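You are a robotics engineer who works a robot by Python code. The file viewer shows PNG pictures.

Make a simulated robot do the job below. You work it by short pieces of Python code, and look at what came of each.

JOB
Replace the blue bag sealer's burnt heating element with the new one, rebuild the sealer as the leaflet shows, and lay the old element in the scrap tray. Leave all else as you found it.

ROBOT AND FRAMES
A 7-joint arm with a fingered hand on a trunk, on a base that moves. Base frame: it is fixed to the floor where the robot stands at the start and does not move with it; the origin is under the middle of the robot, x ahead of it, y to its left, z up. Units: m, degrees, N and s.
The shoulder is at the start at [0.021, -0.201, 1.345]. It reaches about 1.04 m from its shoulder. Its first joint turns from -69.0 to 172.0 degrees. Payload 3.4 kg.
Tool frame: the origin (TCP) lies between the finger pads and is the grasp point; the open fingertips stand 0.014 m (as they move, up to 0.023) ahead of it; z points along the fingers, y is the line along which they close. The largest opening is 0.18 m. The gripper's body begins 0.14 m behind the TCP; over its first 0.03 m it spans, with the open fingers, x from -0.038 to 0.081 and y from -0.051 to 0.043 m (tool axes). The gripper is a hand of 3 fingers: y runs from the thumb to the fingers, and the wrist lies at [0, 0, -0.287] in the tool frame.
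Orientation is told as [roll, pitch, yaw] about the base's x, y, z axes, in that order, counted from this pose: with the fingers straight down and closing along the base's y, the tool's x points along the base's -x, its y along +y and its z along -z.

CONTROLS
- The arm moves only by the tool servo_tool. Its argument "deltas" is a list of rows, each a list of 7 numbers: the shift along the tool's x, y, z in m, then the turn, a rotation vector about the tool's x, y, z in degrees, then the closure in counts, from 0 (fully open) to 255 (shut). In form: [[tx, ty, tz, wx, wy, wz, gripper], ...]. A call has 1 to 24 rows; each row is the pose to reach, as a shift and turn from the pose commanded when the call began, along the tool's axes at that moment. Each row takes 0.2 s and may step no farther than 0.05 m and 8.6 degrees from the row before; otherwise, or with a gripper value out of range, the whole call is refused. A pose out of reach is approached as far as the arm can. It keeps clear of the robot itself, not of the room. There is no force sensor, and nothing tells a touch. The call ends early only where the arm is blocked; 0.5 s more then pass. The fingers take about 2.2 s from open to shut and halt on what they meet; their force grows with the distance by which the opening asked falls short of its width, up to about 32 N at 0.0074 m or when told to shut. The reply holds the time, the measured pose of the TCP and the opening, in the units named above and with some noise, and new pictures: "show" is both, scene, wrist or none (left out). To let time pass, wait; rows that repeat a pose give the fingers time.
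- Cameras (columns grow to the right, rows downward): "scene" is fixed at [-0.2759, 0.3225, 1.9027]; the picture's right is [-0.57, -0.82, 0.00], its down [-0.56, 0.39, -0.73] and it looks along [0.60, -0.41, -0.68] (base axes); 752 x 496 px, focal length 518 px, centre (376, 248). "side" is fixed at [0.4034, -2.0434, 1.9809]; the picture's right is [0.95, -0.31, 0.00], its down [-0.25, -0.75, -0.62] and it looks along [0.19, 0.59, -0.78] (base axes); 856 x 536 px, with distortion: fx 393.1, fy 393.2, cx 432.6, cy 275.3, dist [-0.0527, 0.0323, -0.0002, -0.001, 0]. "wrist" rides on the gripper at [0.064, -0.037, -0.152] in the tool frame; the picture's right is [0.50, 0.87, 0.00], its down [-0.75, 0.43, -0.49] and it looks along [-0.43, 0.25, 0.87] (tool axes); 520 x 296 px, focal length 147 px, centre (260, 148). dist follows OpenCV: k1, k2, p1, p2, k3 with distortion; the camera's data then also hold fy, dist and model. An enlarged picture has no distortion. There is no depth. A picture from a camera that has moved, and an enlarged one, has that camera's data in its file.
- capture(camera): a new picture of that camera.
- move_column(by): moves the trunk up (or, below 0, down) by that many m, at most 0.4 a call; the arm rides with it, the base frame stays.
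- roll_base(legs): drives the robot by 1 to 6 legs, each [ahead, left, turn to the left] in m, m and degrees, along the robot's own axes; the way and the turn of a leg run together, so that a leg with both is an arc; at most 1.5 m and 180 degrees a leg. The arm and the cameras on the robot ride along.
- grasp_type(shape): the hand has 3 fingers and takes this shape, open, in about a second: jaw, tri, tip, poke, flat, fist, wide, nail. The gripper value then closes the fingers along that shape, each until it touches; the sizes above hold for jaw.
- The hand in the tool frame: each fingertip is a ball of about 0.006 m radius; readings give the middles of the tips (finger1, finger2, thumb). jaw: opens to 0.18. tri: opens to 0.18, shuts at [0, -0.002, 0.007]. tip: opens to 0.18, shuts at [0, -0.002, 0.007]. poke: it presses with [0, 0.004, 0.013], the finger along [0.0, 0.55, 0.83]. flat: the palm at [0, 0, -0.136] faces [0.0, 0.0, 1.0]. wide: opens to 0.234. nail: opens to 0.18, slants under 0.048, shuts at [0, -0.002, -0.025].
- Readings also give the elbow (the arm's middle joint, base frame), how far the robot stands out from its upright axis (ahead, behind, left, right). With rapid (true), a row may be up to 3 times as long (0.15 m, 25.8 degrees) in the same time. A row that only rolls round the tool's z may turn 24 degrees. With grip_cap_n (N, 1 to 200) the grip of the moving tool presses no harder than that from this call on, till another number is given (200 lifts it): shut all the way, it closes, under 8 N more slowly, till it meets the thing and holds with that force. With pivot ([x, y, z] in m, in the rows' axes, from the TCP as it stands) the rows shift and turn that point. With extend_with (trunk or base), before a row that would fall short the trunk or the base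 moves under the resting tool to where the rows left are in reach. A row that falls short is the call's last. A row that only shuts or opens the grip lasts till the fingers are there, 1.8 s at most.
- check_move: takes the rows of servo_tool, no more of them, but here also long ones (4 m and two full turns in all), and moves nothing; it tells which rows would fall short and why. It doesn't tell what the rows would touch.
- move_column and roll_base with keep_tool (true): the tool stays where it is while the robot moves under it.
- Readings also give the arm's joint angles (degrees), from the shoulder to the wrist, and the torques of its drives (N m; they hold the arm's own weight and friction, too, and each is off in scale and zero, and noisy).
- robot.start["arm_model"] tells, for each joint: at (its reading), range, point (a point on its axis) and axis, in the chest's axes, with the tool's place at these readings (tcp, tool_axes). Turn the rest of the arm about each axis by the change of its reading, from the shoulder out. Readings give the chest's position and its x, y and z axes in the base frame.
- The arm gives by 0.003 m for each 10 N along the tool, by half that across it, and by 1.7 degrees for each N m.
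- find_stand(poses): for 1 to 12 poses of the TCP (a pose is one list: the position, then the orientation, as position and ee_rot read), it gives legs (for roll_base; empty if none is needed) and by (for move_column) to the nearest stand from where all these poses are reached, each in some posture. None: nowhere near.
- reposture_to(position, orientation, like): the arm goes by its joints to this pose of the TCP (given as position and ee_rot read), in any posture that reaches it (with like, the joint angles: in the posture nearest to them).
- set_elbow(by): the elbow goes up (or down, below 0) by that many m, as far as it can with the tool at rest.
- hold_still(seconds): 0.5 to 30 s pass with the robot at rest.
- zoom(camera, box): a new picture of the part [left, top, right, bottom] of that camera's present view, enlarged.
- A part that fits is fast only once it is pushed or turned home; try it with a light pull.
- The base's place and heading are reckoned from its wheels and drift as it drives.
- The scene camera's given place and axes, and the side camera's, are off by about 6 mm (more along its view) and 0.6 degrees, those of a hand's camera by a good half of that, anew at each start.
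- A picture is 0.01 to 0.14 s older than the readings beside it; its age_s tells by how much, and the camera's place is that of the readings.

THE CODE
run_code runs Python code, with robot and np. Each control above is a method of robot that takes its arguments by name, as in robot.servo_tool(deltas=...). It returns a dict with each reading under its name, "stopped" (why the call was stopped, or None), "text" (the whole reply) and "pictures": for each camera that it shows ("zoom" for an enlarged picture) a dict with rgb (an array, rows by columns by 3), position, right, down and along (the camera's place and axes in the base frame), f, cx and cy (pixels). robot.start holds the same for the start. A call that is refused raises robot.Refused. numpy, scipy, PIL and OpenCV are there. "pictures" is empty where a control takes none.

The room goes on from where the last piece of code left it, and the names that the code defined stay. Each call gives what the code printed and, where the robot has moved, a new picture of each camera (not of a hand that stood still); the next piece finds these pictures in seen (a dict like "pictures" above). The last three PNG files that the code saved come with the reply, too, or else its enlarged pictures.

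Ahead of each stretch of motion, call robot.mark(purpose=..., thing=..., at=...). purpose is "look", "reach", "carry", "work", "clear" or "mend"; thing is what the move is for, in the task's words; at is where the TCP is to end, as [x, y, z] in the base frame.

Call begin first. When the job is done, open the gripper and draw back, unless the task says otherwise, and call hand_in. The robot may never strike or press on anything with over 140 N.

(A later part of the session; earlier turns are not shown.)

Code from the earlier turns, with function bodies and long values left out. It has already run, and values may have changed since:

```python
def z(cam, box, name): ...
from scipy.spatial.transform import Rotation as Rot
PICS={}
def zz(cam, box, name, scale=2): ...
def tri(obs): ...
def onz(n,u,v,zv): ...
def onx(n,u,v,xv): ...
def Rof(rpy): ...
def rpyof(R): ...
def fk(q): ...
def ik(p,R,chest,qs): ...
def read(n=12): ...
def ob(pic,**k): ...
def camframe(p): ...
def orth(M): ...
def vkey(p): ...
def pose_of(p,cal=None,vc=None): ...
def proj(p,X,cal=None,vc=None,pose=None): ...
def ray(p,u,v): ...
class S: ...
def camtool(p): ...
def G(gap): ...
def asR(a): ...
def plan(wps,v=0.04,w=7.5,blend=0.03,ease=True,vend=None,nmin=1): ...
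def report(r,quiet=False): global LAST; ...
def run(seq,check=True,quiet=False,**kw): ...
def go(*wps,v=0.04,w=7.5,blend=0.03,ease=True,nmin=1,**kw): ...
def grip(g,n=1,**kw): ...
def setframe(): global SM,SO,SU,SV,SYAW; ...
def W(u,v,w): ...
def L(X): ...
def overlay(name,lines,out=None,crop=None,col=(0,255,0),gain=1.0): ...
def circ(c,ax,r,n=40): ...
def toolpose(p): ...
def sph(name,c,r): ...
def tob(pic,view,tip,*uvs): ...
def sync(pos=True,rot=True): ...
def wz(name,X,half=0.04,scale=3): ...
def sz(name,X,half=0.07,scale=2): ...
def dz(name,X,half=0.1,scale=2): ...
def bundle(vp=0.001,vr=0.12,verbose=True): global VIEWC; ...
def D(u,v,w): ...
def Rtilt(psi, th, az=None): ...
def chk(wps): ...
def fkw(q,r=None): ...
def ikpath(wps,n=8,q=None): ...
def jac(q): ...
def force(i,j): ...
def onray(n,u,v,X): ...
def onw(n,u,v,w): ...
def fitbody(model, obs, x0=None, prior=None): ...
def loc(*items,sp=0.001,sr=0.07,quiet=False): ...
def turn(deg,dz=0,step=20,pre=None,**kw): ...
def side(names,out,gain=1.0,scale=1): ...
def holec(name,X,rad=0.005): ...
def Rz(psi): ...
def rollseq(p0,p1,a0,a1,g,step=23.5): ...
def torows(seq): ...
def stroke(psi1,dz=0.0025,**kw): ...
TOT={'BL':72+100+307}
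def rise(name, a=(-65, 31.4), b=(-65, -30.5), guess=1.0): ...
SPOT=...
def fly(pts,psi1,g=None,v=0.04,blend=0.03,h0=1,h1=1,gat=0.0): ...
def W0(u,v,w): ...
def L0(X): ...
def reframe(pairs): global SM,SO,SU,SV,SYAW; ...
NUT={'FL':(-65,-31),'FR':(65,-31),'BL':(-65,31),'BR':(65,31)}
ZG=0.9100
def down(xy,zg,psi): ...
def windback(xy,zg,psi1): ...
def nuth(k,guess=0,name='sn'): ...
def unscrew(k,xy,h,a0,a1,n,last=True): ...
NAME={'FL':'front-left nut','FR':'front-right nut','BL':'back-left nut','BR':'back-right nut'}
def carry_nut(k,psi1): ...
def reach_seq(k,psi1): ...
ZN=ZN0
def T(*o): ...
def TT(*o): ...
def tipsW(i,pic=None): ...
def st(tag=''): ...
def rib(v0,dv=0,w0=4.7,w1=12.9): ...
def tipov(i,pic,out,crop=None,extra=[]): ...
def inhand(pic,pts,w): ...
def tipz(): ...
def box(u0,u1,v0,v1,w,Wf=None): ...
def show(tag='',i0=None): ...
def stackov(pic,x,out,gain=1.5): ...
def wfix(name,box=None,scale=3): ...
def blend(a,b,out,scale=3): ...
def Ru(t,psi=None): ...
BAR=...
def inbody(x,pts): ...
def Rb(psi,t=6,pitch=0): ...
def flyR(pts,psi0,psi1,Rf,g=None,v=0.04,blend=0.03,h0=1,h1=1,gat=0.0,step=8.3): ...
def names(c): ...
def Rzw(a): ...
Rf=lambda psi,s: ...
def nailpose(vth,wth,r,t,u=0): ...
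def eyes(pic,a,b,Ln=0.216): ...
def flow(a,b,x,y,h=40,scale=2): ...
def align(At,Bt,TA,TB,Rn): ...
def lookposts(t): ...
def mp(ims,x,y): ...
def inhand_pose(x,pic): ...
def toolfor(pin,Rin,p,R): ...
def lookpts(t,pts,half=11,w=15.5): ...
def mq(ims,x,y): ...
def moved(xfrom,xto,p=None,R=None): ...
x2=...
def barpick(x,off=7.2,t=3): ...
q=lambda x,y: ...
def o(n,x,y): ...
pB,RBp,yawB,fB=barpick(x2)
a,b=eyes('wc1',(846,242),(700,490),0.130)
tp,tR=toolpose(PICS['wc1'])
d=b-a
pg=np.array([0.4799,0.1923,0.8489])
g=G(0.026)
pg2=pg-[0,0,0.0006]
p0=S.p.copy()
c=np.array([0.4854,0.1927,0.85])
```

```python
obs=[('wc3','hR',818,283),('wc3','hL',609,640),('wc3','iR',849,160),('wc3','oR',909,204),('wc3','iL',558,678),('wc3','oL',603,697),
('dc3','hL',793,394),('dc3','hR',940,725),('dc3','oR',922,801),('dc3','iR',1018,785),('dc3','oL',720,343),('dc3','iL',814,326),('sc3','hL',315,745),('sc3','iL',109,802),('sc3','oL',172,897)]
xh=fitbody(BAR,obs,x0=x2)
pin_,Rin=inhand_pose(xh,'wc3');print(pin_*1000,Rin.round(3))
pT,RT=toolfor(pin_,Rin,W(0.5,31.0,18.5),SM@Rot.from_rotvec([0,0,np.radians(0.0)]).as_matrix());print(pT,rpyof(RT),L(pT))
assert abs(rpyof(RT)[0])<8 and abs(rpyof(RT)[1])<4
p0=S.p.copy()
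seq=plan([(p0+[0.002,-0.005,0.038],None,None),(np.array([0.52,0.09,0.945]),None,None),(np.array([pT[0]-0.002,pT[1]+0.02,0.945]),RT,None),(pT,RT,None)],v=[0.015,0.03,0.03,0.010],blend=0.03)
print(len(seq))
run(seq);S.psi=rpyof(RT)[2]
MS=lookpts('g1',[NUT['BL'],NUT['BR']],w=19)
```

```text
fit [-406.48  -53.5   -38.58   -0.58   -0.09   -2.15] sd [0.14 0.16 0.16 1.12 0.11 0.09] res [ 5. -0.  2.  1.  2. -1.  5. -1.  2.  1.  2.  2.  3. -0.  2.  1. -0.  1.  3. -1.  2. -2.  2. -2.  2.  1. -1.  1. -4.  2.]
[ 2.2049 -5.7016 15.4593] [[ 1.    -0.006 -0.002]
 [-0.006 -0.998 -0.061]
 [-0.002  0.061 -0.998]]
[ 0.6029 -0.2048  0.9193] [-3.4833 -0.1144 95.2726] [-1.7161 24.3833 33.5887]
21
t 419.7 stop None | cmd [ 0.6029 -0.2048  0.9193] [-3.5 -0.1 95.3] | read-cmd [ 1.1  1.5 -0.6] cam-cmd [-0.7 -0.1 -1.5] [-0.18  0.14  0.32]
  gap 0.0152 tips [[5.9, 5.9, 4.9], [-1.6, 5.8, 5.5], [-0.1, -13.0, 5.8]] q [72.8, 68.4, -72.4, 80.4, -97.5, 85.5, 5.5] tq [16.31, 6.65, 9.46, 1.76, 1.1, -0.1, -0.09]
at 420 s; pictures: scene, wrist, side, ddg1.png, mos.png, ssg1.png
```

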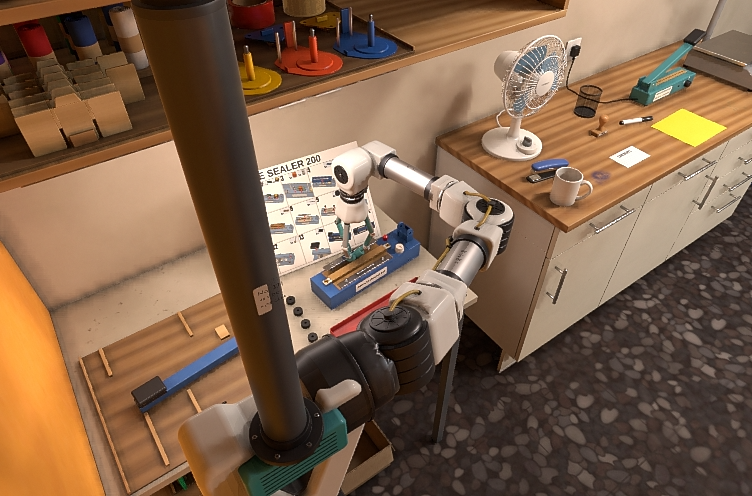

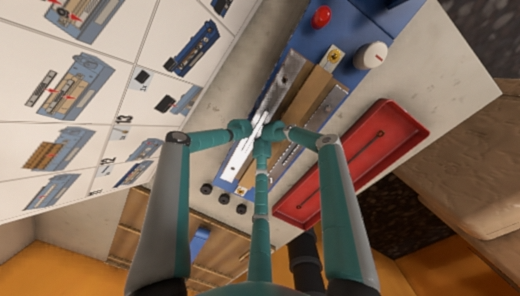

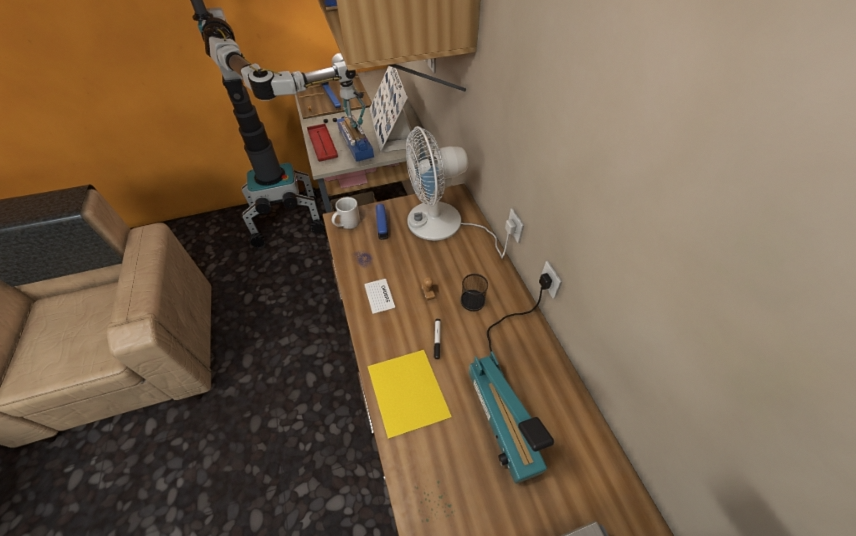

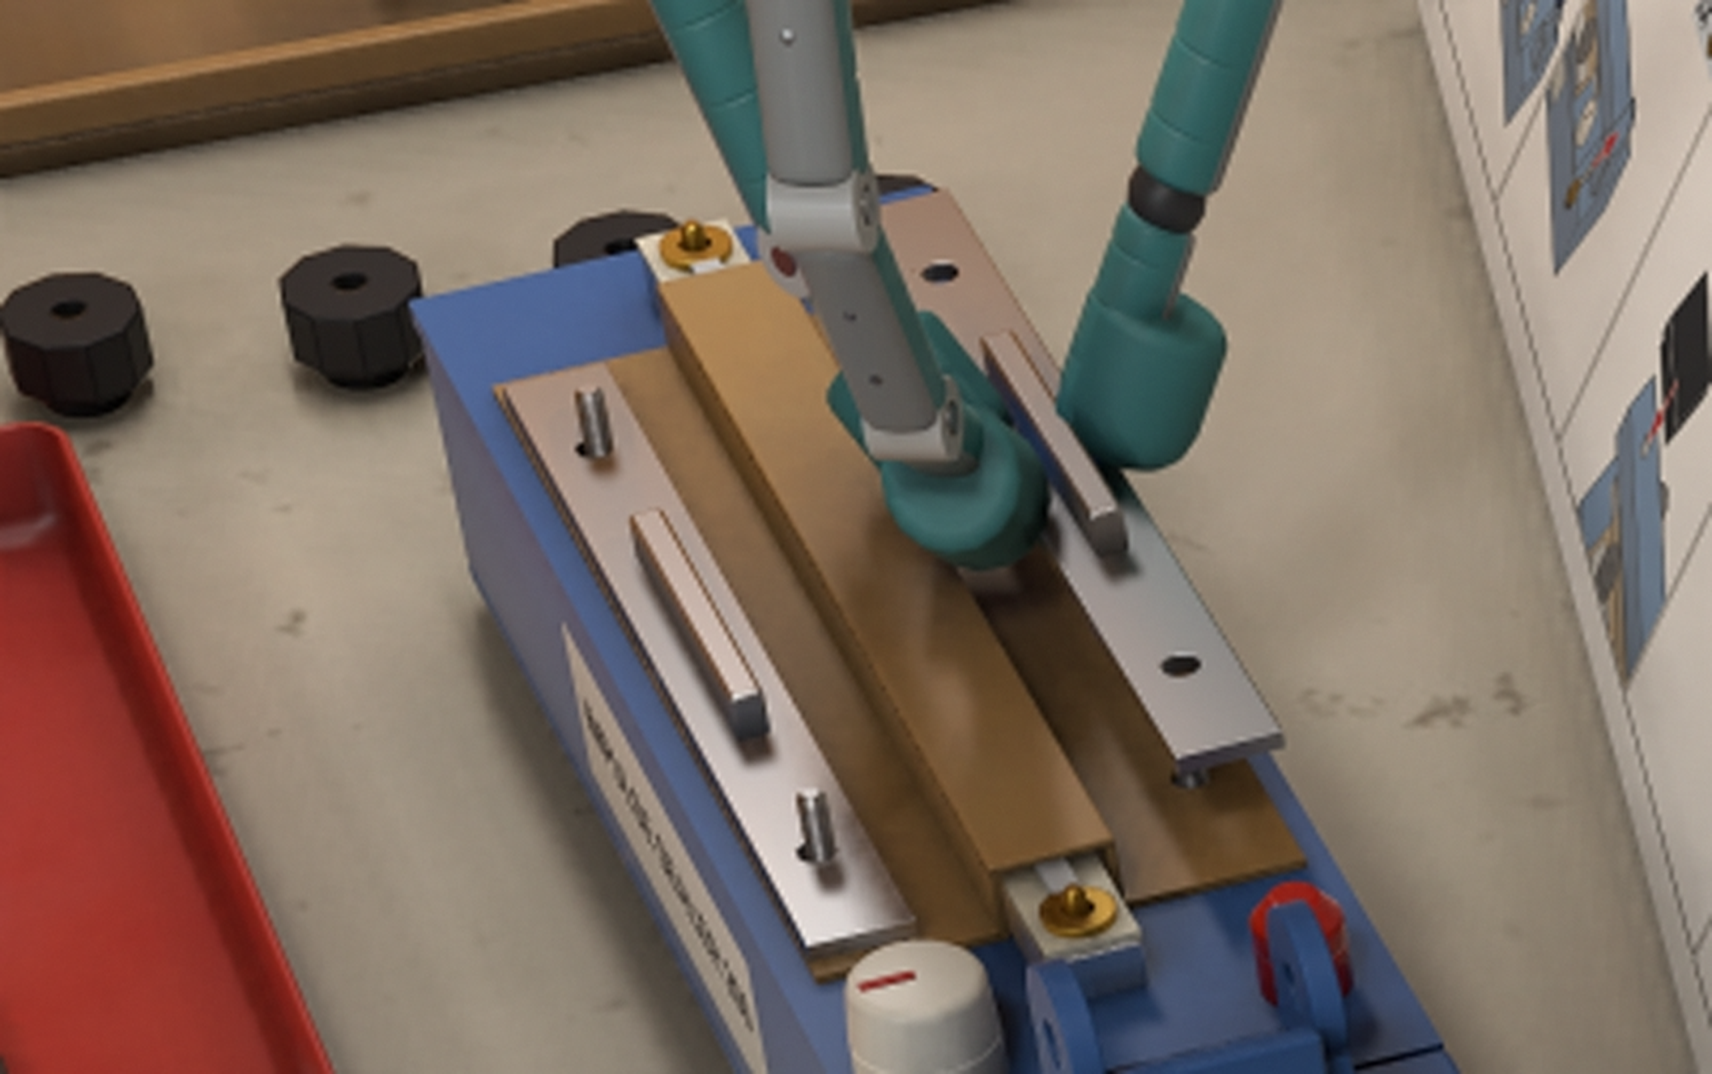

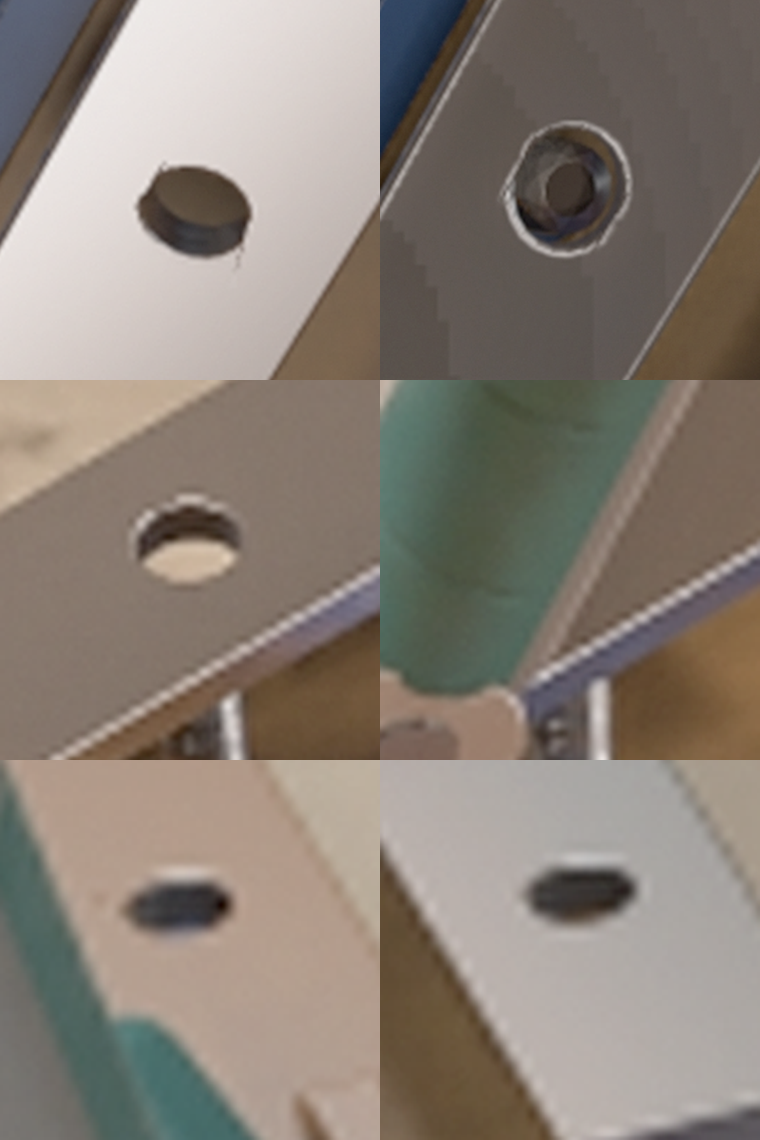

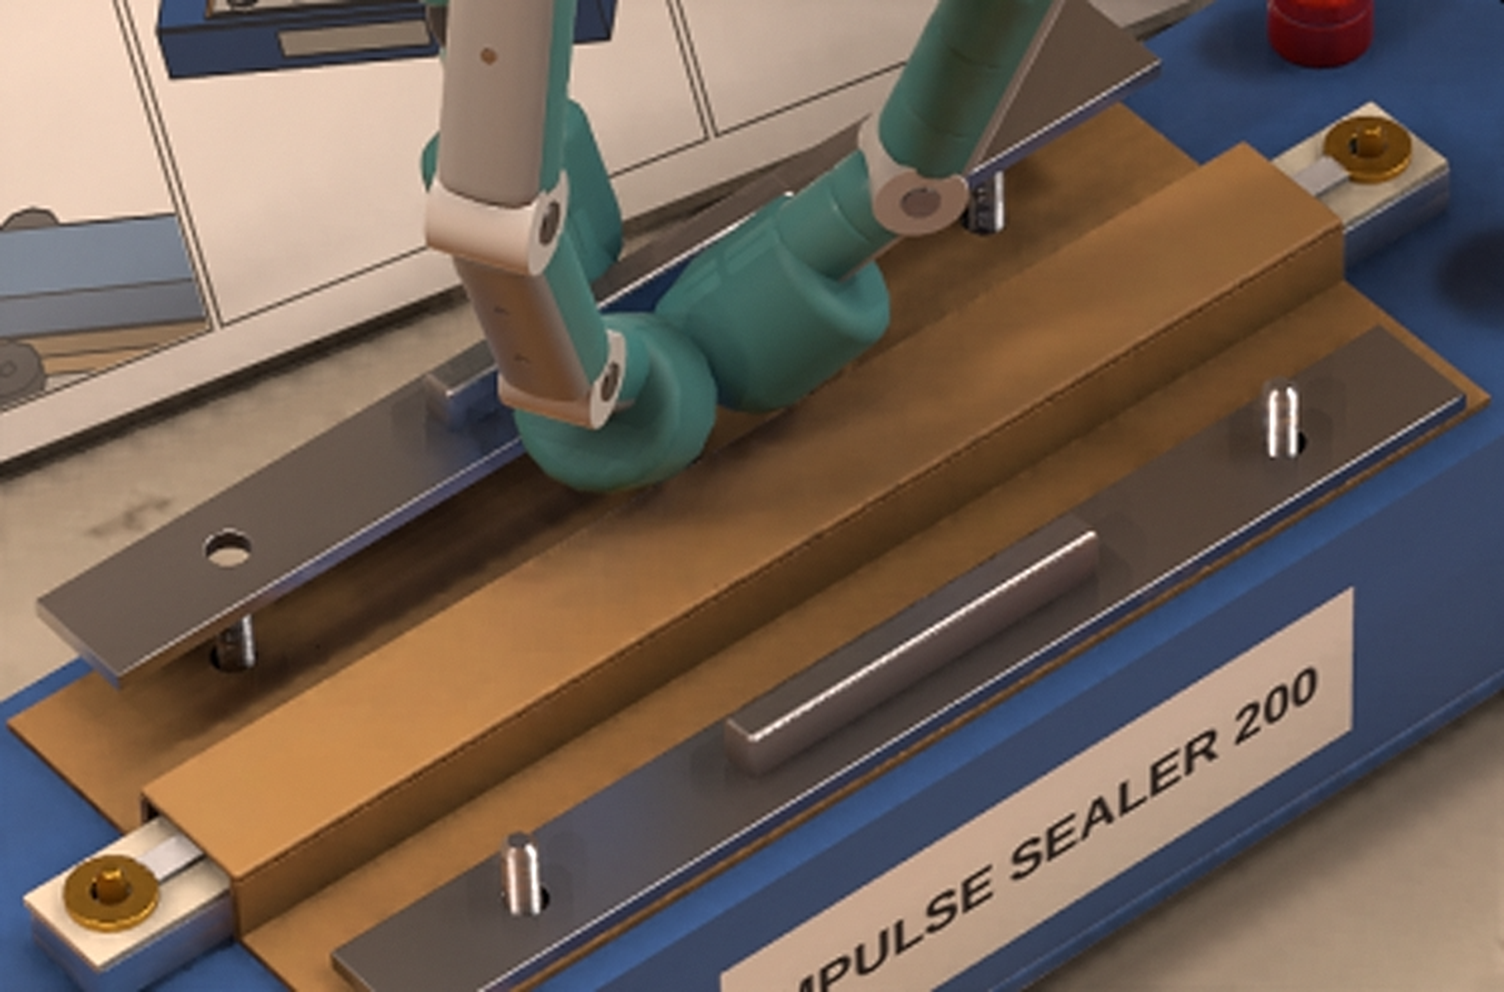

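```python
obs=[o('hL',195,211),o('hR',568,188),o('hL',188,541),o('hL',181,903),o('hR',581,892),
('ssg1','iL',37,602),('ssg1','oL',118,678),('ssg1','oR',1159,62),('ddg1','oR',1176,760),('ddg1','iR',1282,735),('ddg1','iL',944,191)]
xf=fitbody(BAR,obs,x0=[0,31,17,0,0,0])
xf2=fitbody(BAR,[a for a in obs if not a[0].startswith('w')],x0=[0,31,17,0,0,0])
a=mq(MS,567,186);print('stud via wrist',L(onz(a[0],a[1],a[2],0.9011)));a=mq(MS,568,188);print('hole via wrist',L(onz(a[0],a[1],a[2],W(0,0,xf[2]+4.7)[2])))
```

```text
fit [ 0.08 31.2  17.    1.04 -0.34  0.49] sd [0.07 0.13 0.14 1.08 0.1  0.07] res [-6.  6. -2. -2.  3.  2. -1.  5. -2.  3.  0.  0.  2.  1.  6. -1. -3.  1. -2. -2.  3.  1.]
fit [-0.34 31.34 17.1   0.05 -0.07  0.69] sd [0.15 0.17 0.14 1.08 0.11 0.09] res [ 0.  2. -3.  1. -0.  2. -2.  0. -0. -1.  1. -1. -0.  0.  1. -1.  1. -2.]
stud via wrist [65.12   30.8793 15.3414]
hole via wrist [65.0221 31.5252 21.6982]
at 420 s; pictures: none, as the robot has not moved
```

```python
I0=len(S.log)-1
p1,R1=moved(np.array([-0.2,31.28,17,0,0,0.6]),np.array([-0.15,31.08,17,0,0,0.13]))
seq=[(p1+D(0,0,-d),R1,255) for d in (0.6,1.6,3.0,4.5,6.0,7.5)]
run(seq,quiet=True);show()
MS=lookpts('g2',[NUT['BL'],NUT['BR']],w=14)
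```

```text
t 421.6 cmd [-1.7 24.2 26.1] read [-2.7 25.1 26.6] cam [-2.7 24.1 25.2] [[5.9, 5.9, 4.9], [-1.6, 5.8, 5.5], [-0.1, -13.0, 5.8]] [-0.1 -0.4  0.6] 0.0152
at 422 s; pictures: scene, wrist, side, ddg2.png, mos.png, ssg2.png
```

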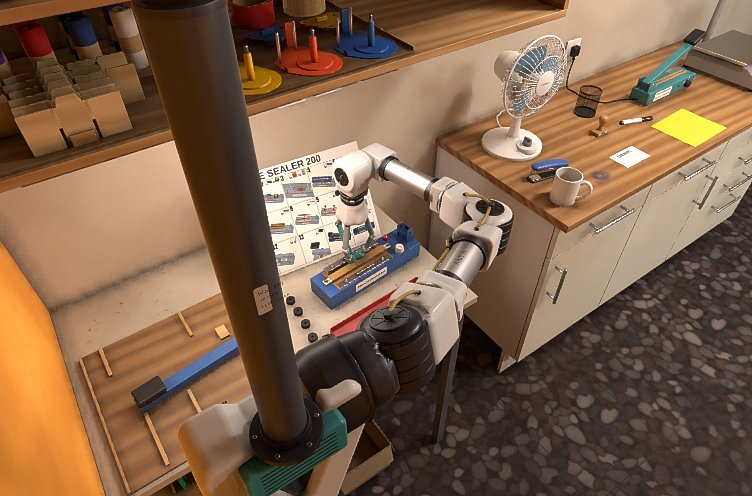

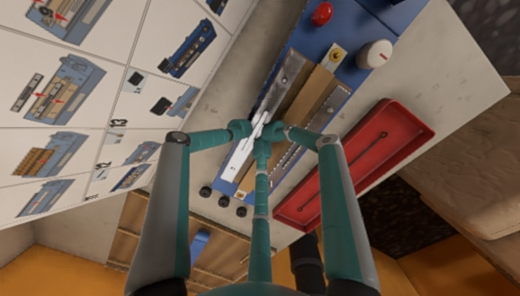

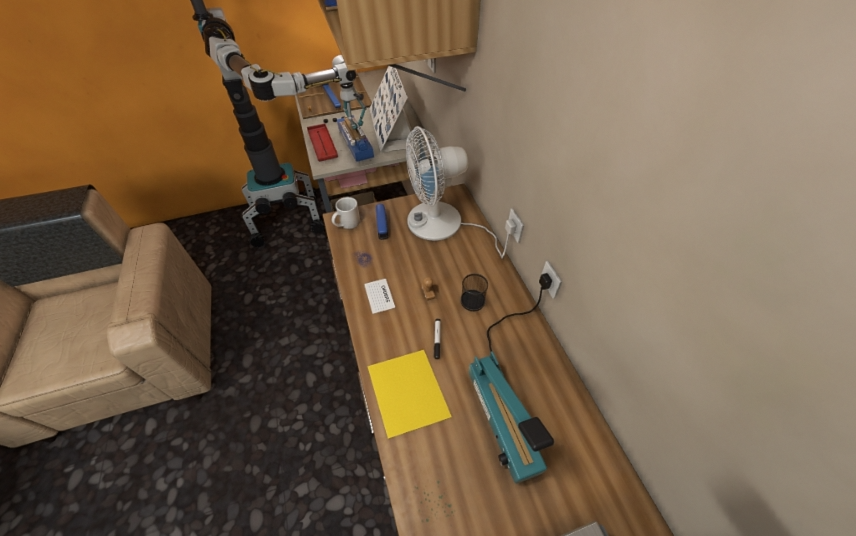

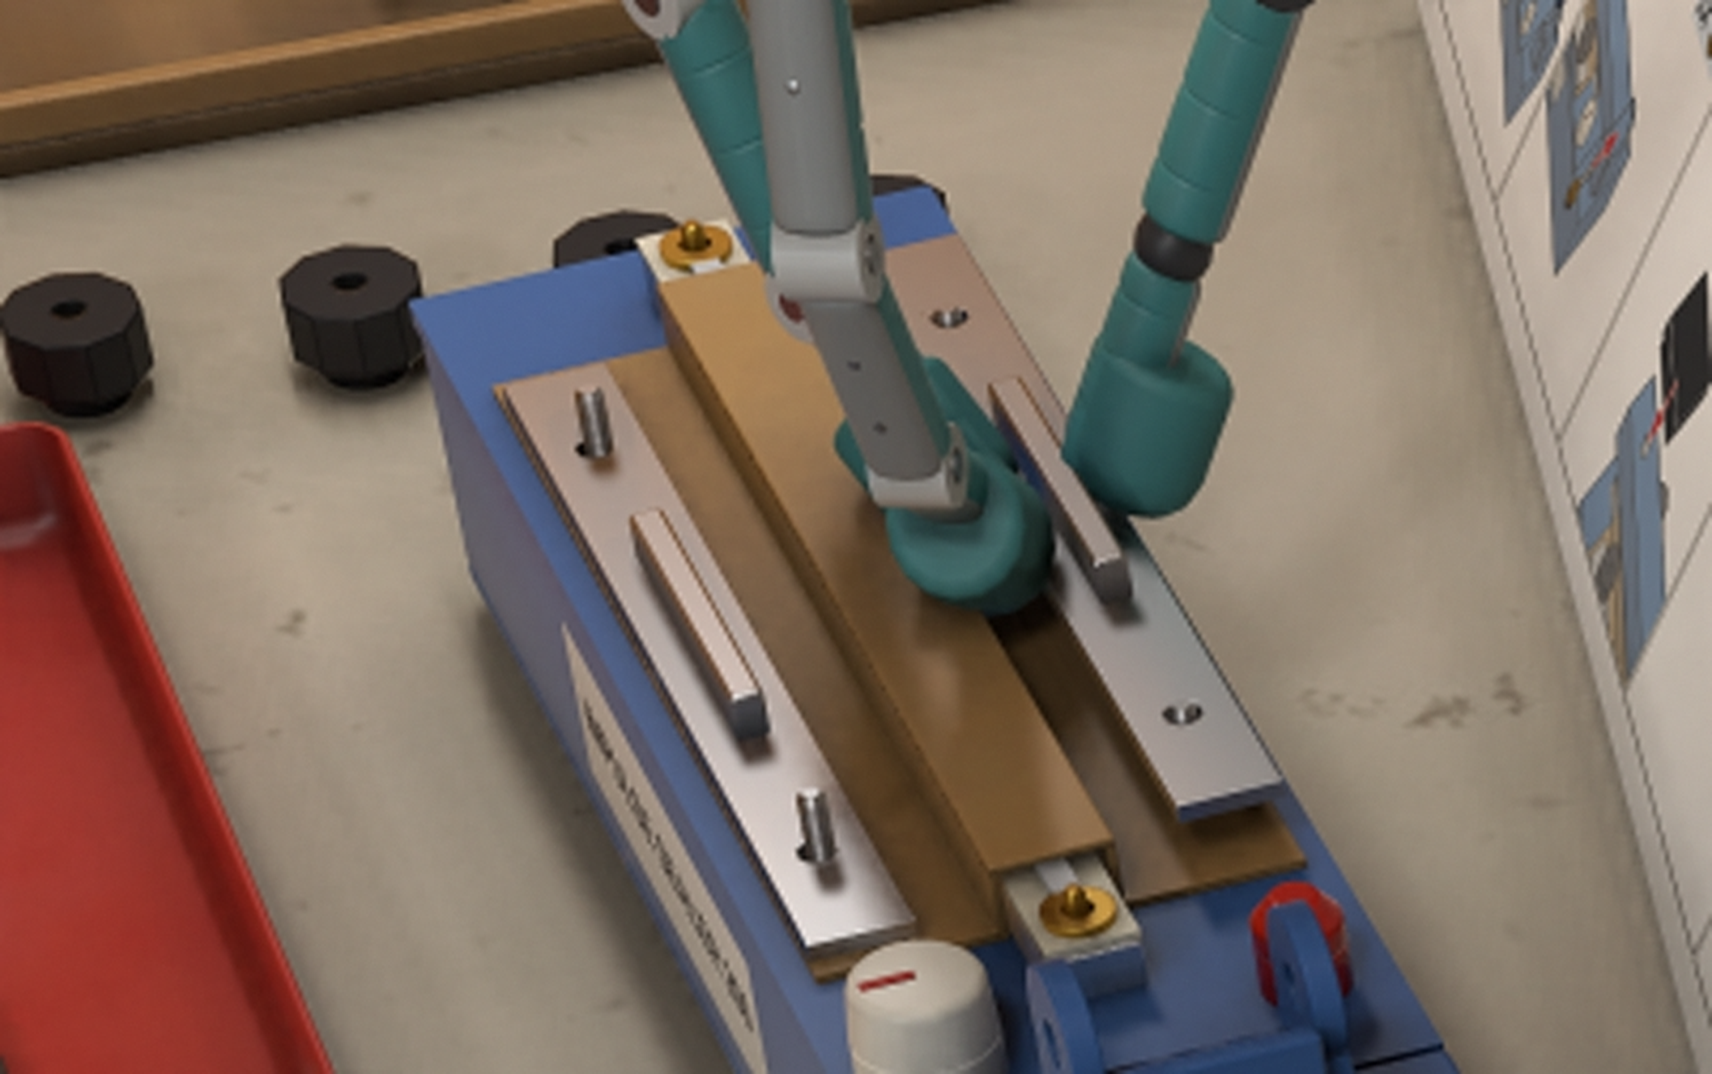

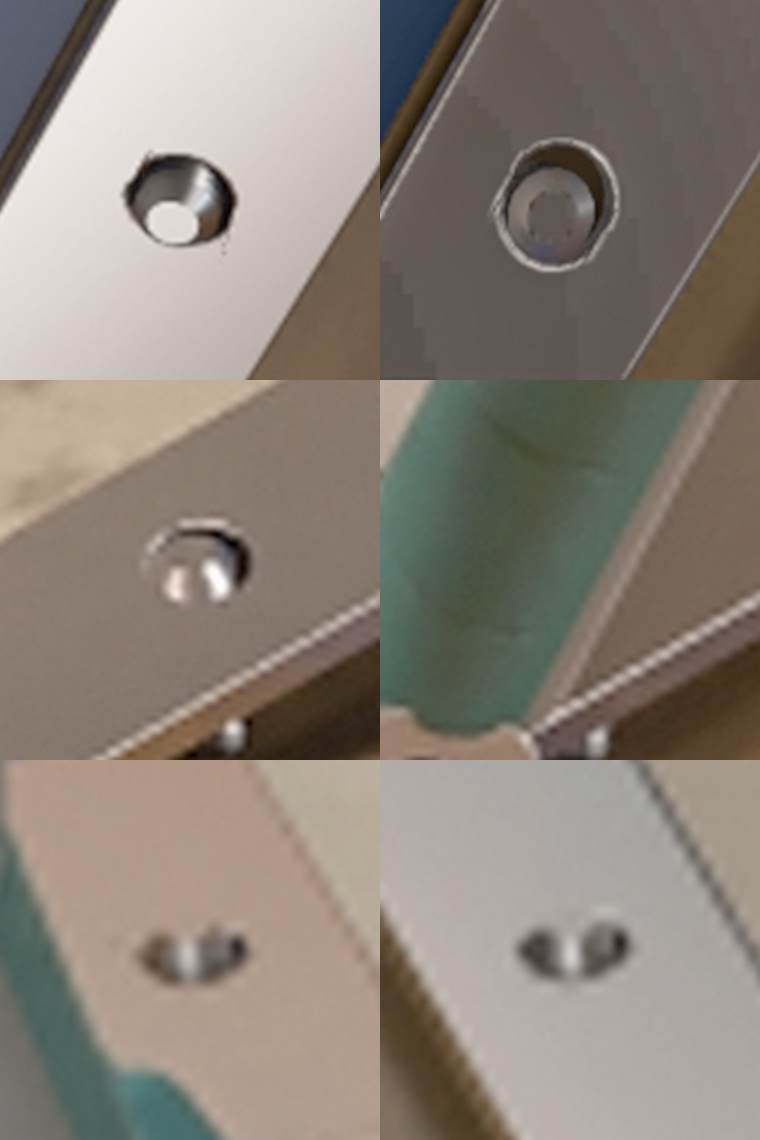

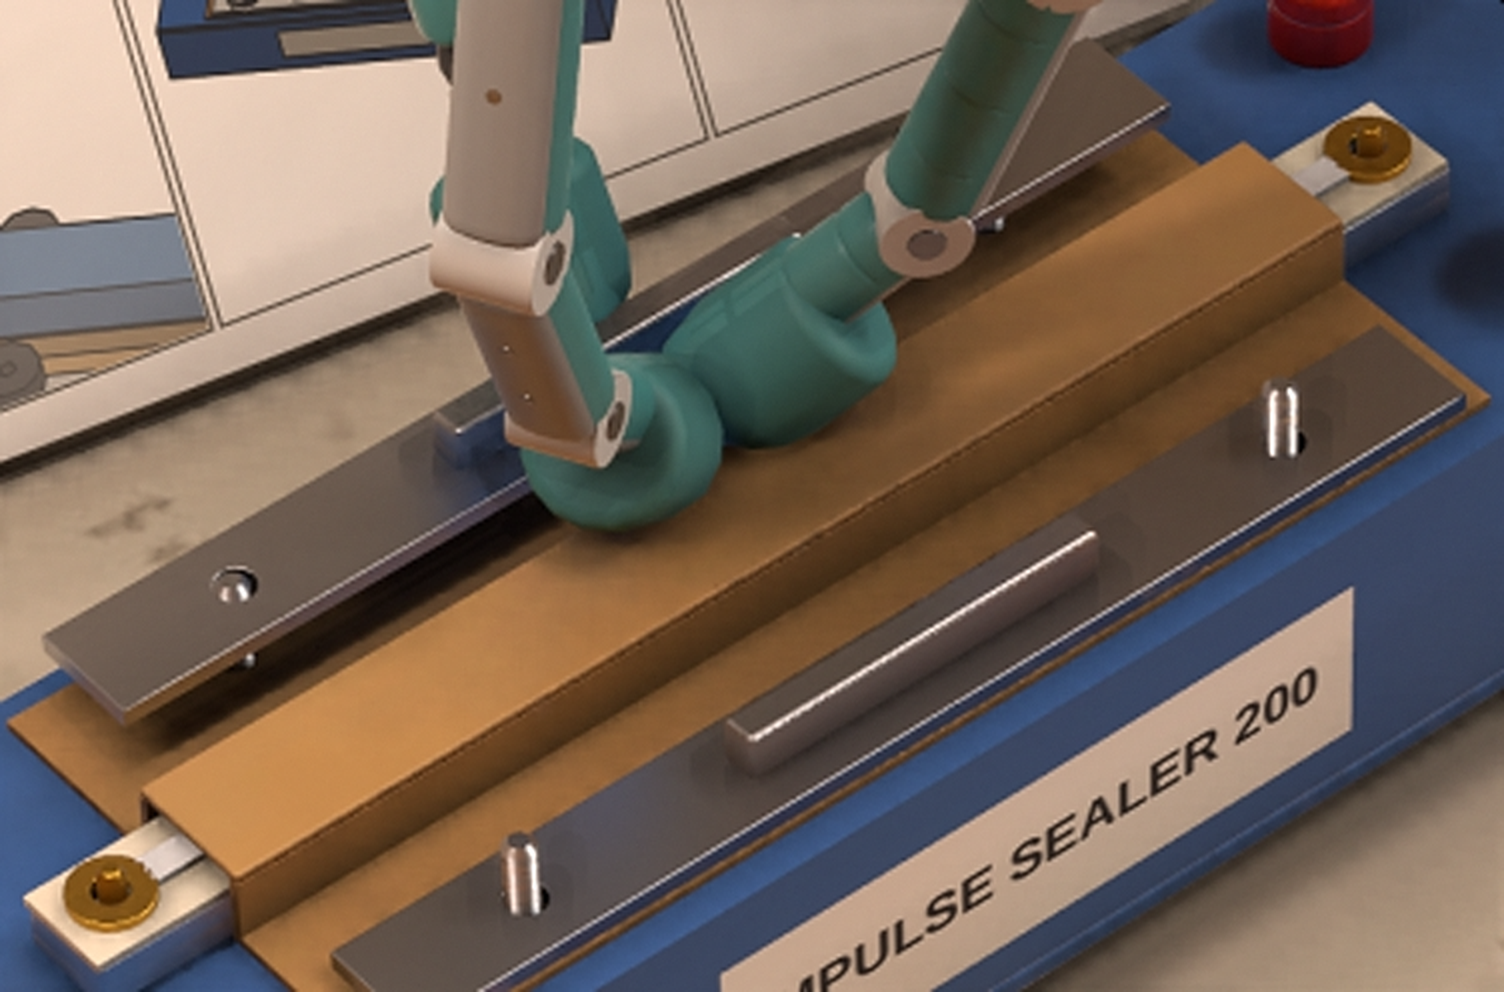

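```python
p1=S.p.copy()
run([(p1+D(-0.2,0,-d),S.R,255) for d in (1.5,3.2,4.8,6.0)],quiet=True);show()
robot.mark(purpose='clear',thing='back clamp bar',at=[float(a) for a in S.p+[0,0,0.03]])
run([(S.p,S.R,G(0.018))]*2,quiet=True);show()
sz('sg3',W(0,0,12),0.10,2);dz('dg3',W(0,0,15),0.11,2)
print(SPOT,NAME,TOT,ZN,ZG)
```

```text
t 423.2 cmd [-1.9 24.2 20.1] read [-4.2 23.8 19.2] cam [-0.9 24.  18.9] [[7.3, 6.0, 4.9], [-1.6, 5.8, 5.5], [-0.6, -15.8, 6.1]] [ 0.1 -1.1  1. ] 0.0153
 t 424.2 cmd [-1.9 24.2 20.1] read [-3.1 24.5 21.1] cam [-0.7 24.8 20. ] [[13.2, 5.8, 7.0], [-13.3, 6.7, 7.4], [-0.5, -15.6, 8.6]] [ 0.2 -2.3  0. ] 0.0161
{'BL': array([ 0.61 , -0.008]), 'FL': array([ 0.565, -0.008]), 'FR': array([ 0.517, -0.004]), 'BR': array([0.469, 0.003])} {'FL': 'front-left nut', 'FR': 'front-right nut', 'BL': 'back-left nut', 'BR': 'back-right nut'} {'BL': 1400, 'FL': 1324, 'FR': 1212, 'BR': 1202} 0.8484 0.91
at 424 s; pictures: scene, wrist, side, sg3.png, dg3.png
```

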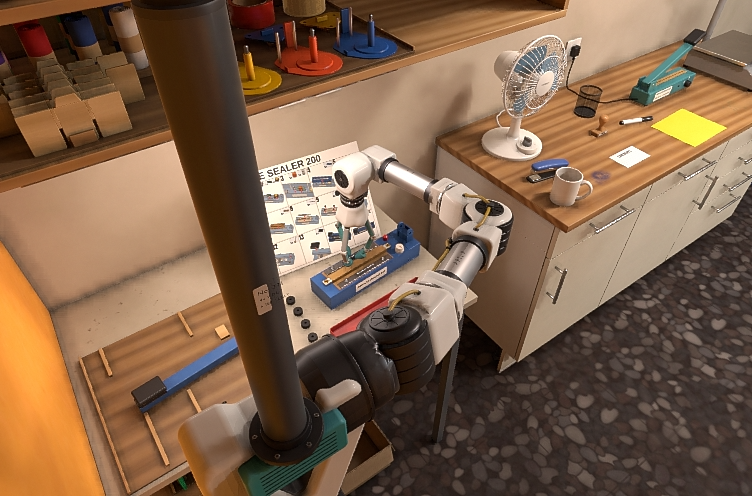

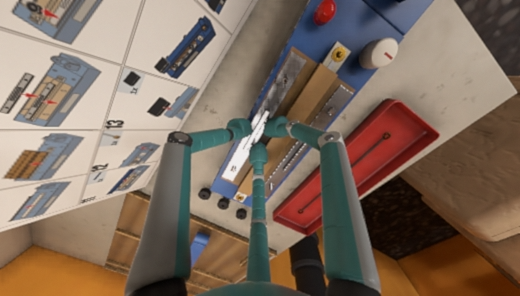

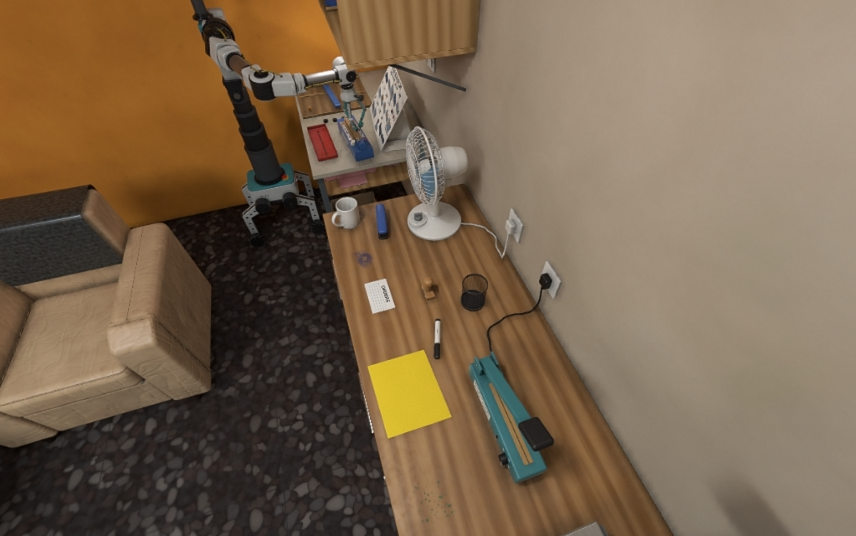

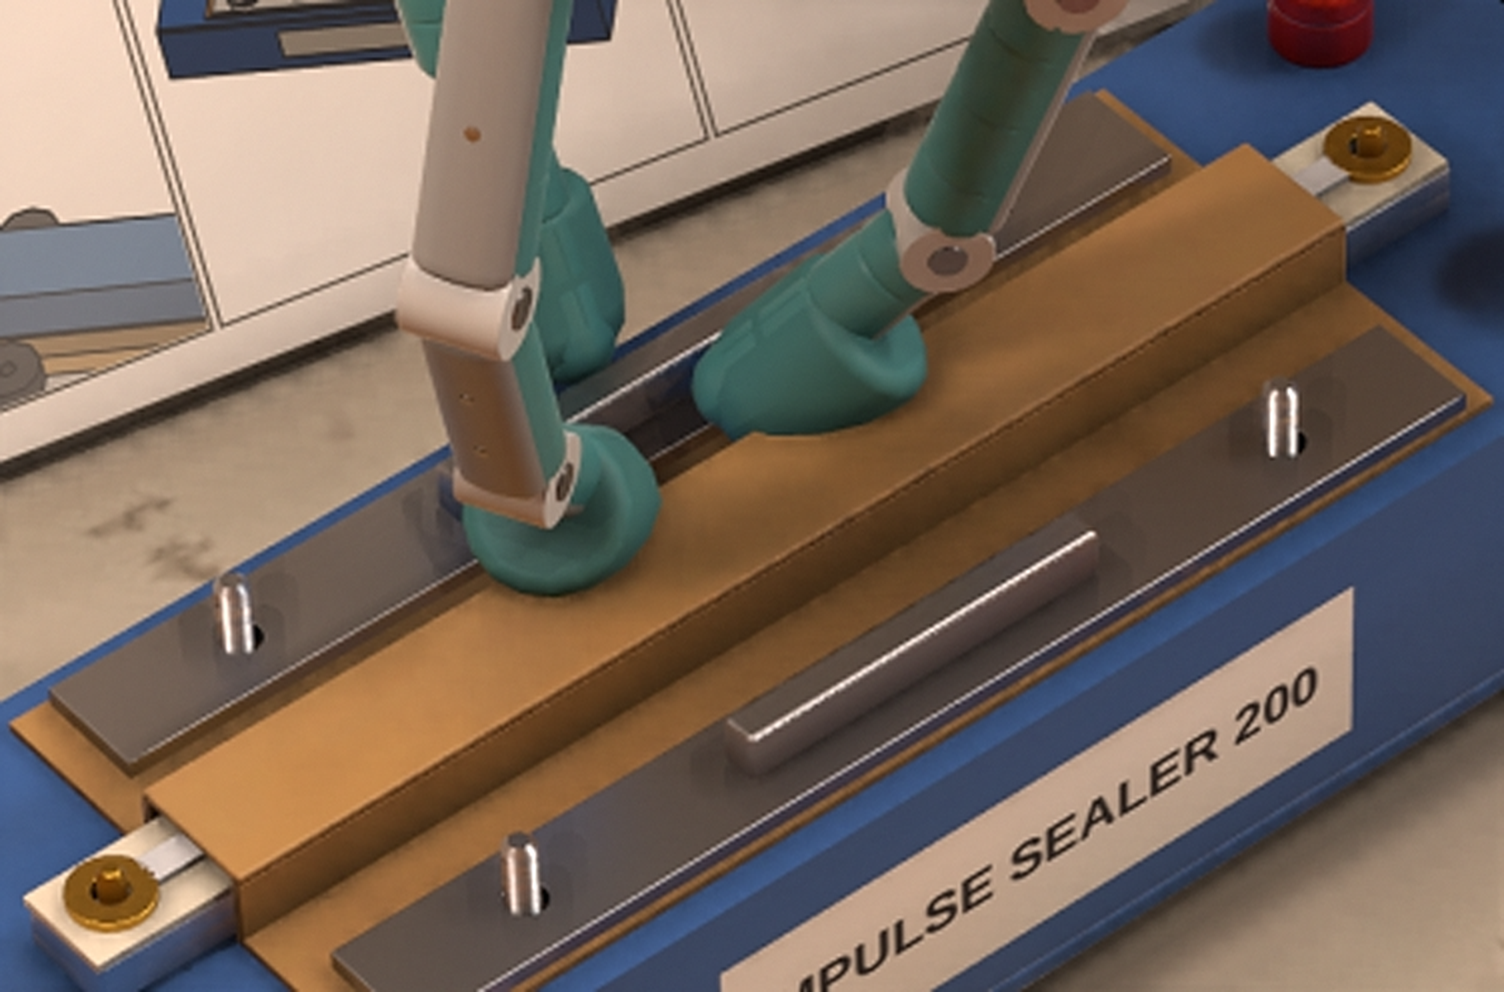

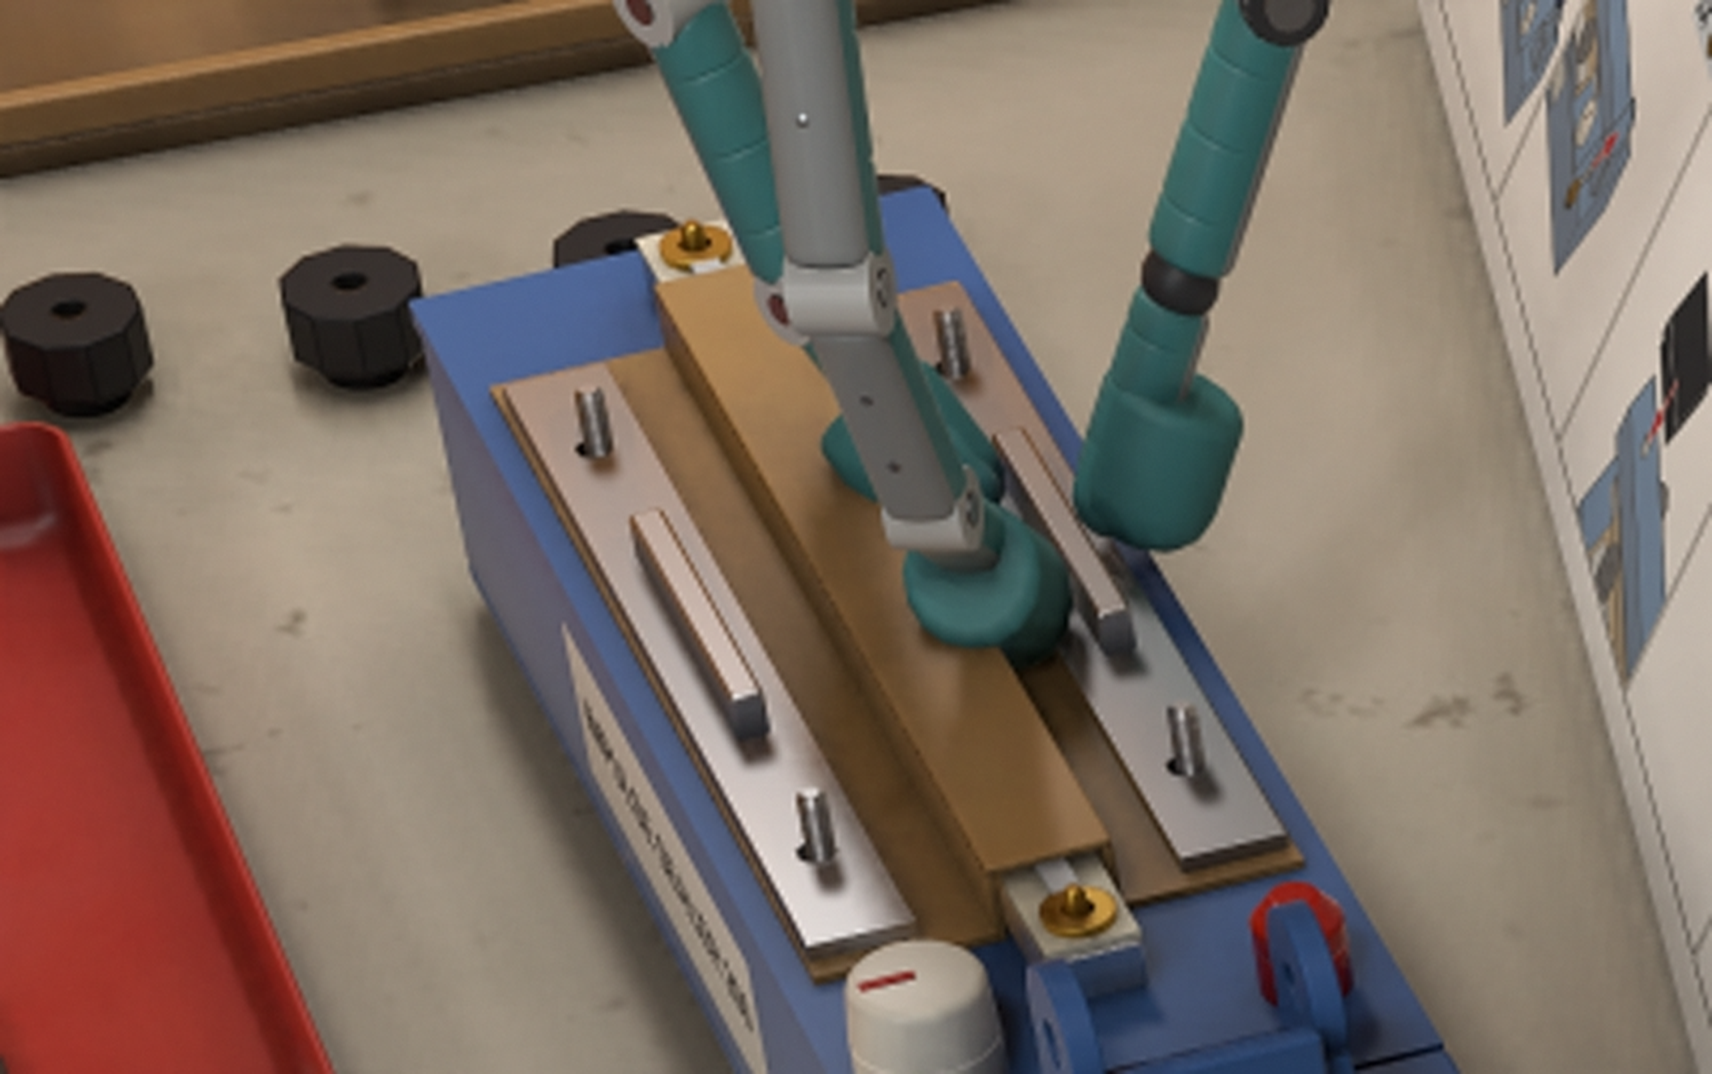

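```python
c=np.array([0.54,-0.004,0.8465]);sz('sn0',c,0.09,2);dz('dn0',c,0.09,2)
NP={}
for k in SPOT:
    X=np.r_[SPOT[k],0.8465]
    a=holec('sn0',X,0.006);a=holec('sn0',onz('sn0',*a,0.8465));NP[k]=onz('sn0',*a,0.8465);print(k,a.round(1),NP[k])
zz('scene',[255,190,345,250],'leaf9',2)
```

```text
BL [537.3 135.4] [ 0.6077 -0.009   0.8465]
FL [697.8 373. ] [ 0.5624 -0.0072  0.8465]
FR [860.6 640.7] [ 0.5147 -0.0034  0.8465]
BR [1014.6  935.1] [0.4662 0.0029 0.8465]
at 424 s; pictures: sn0.png, dn0.png, leaf9.png
```

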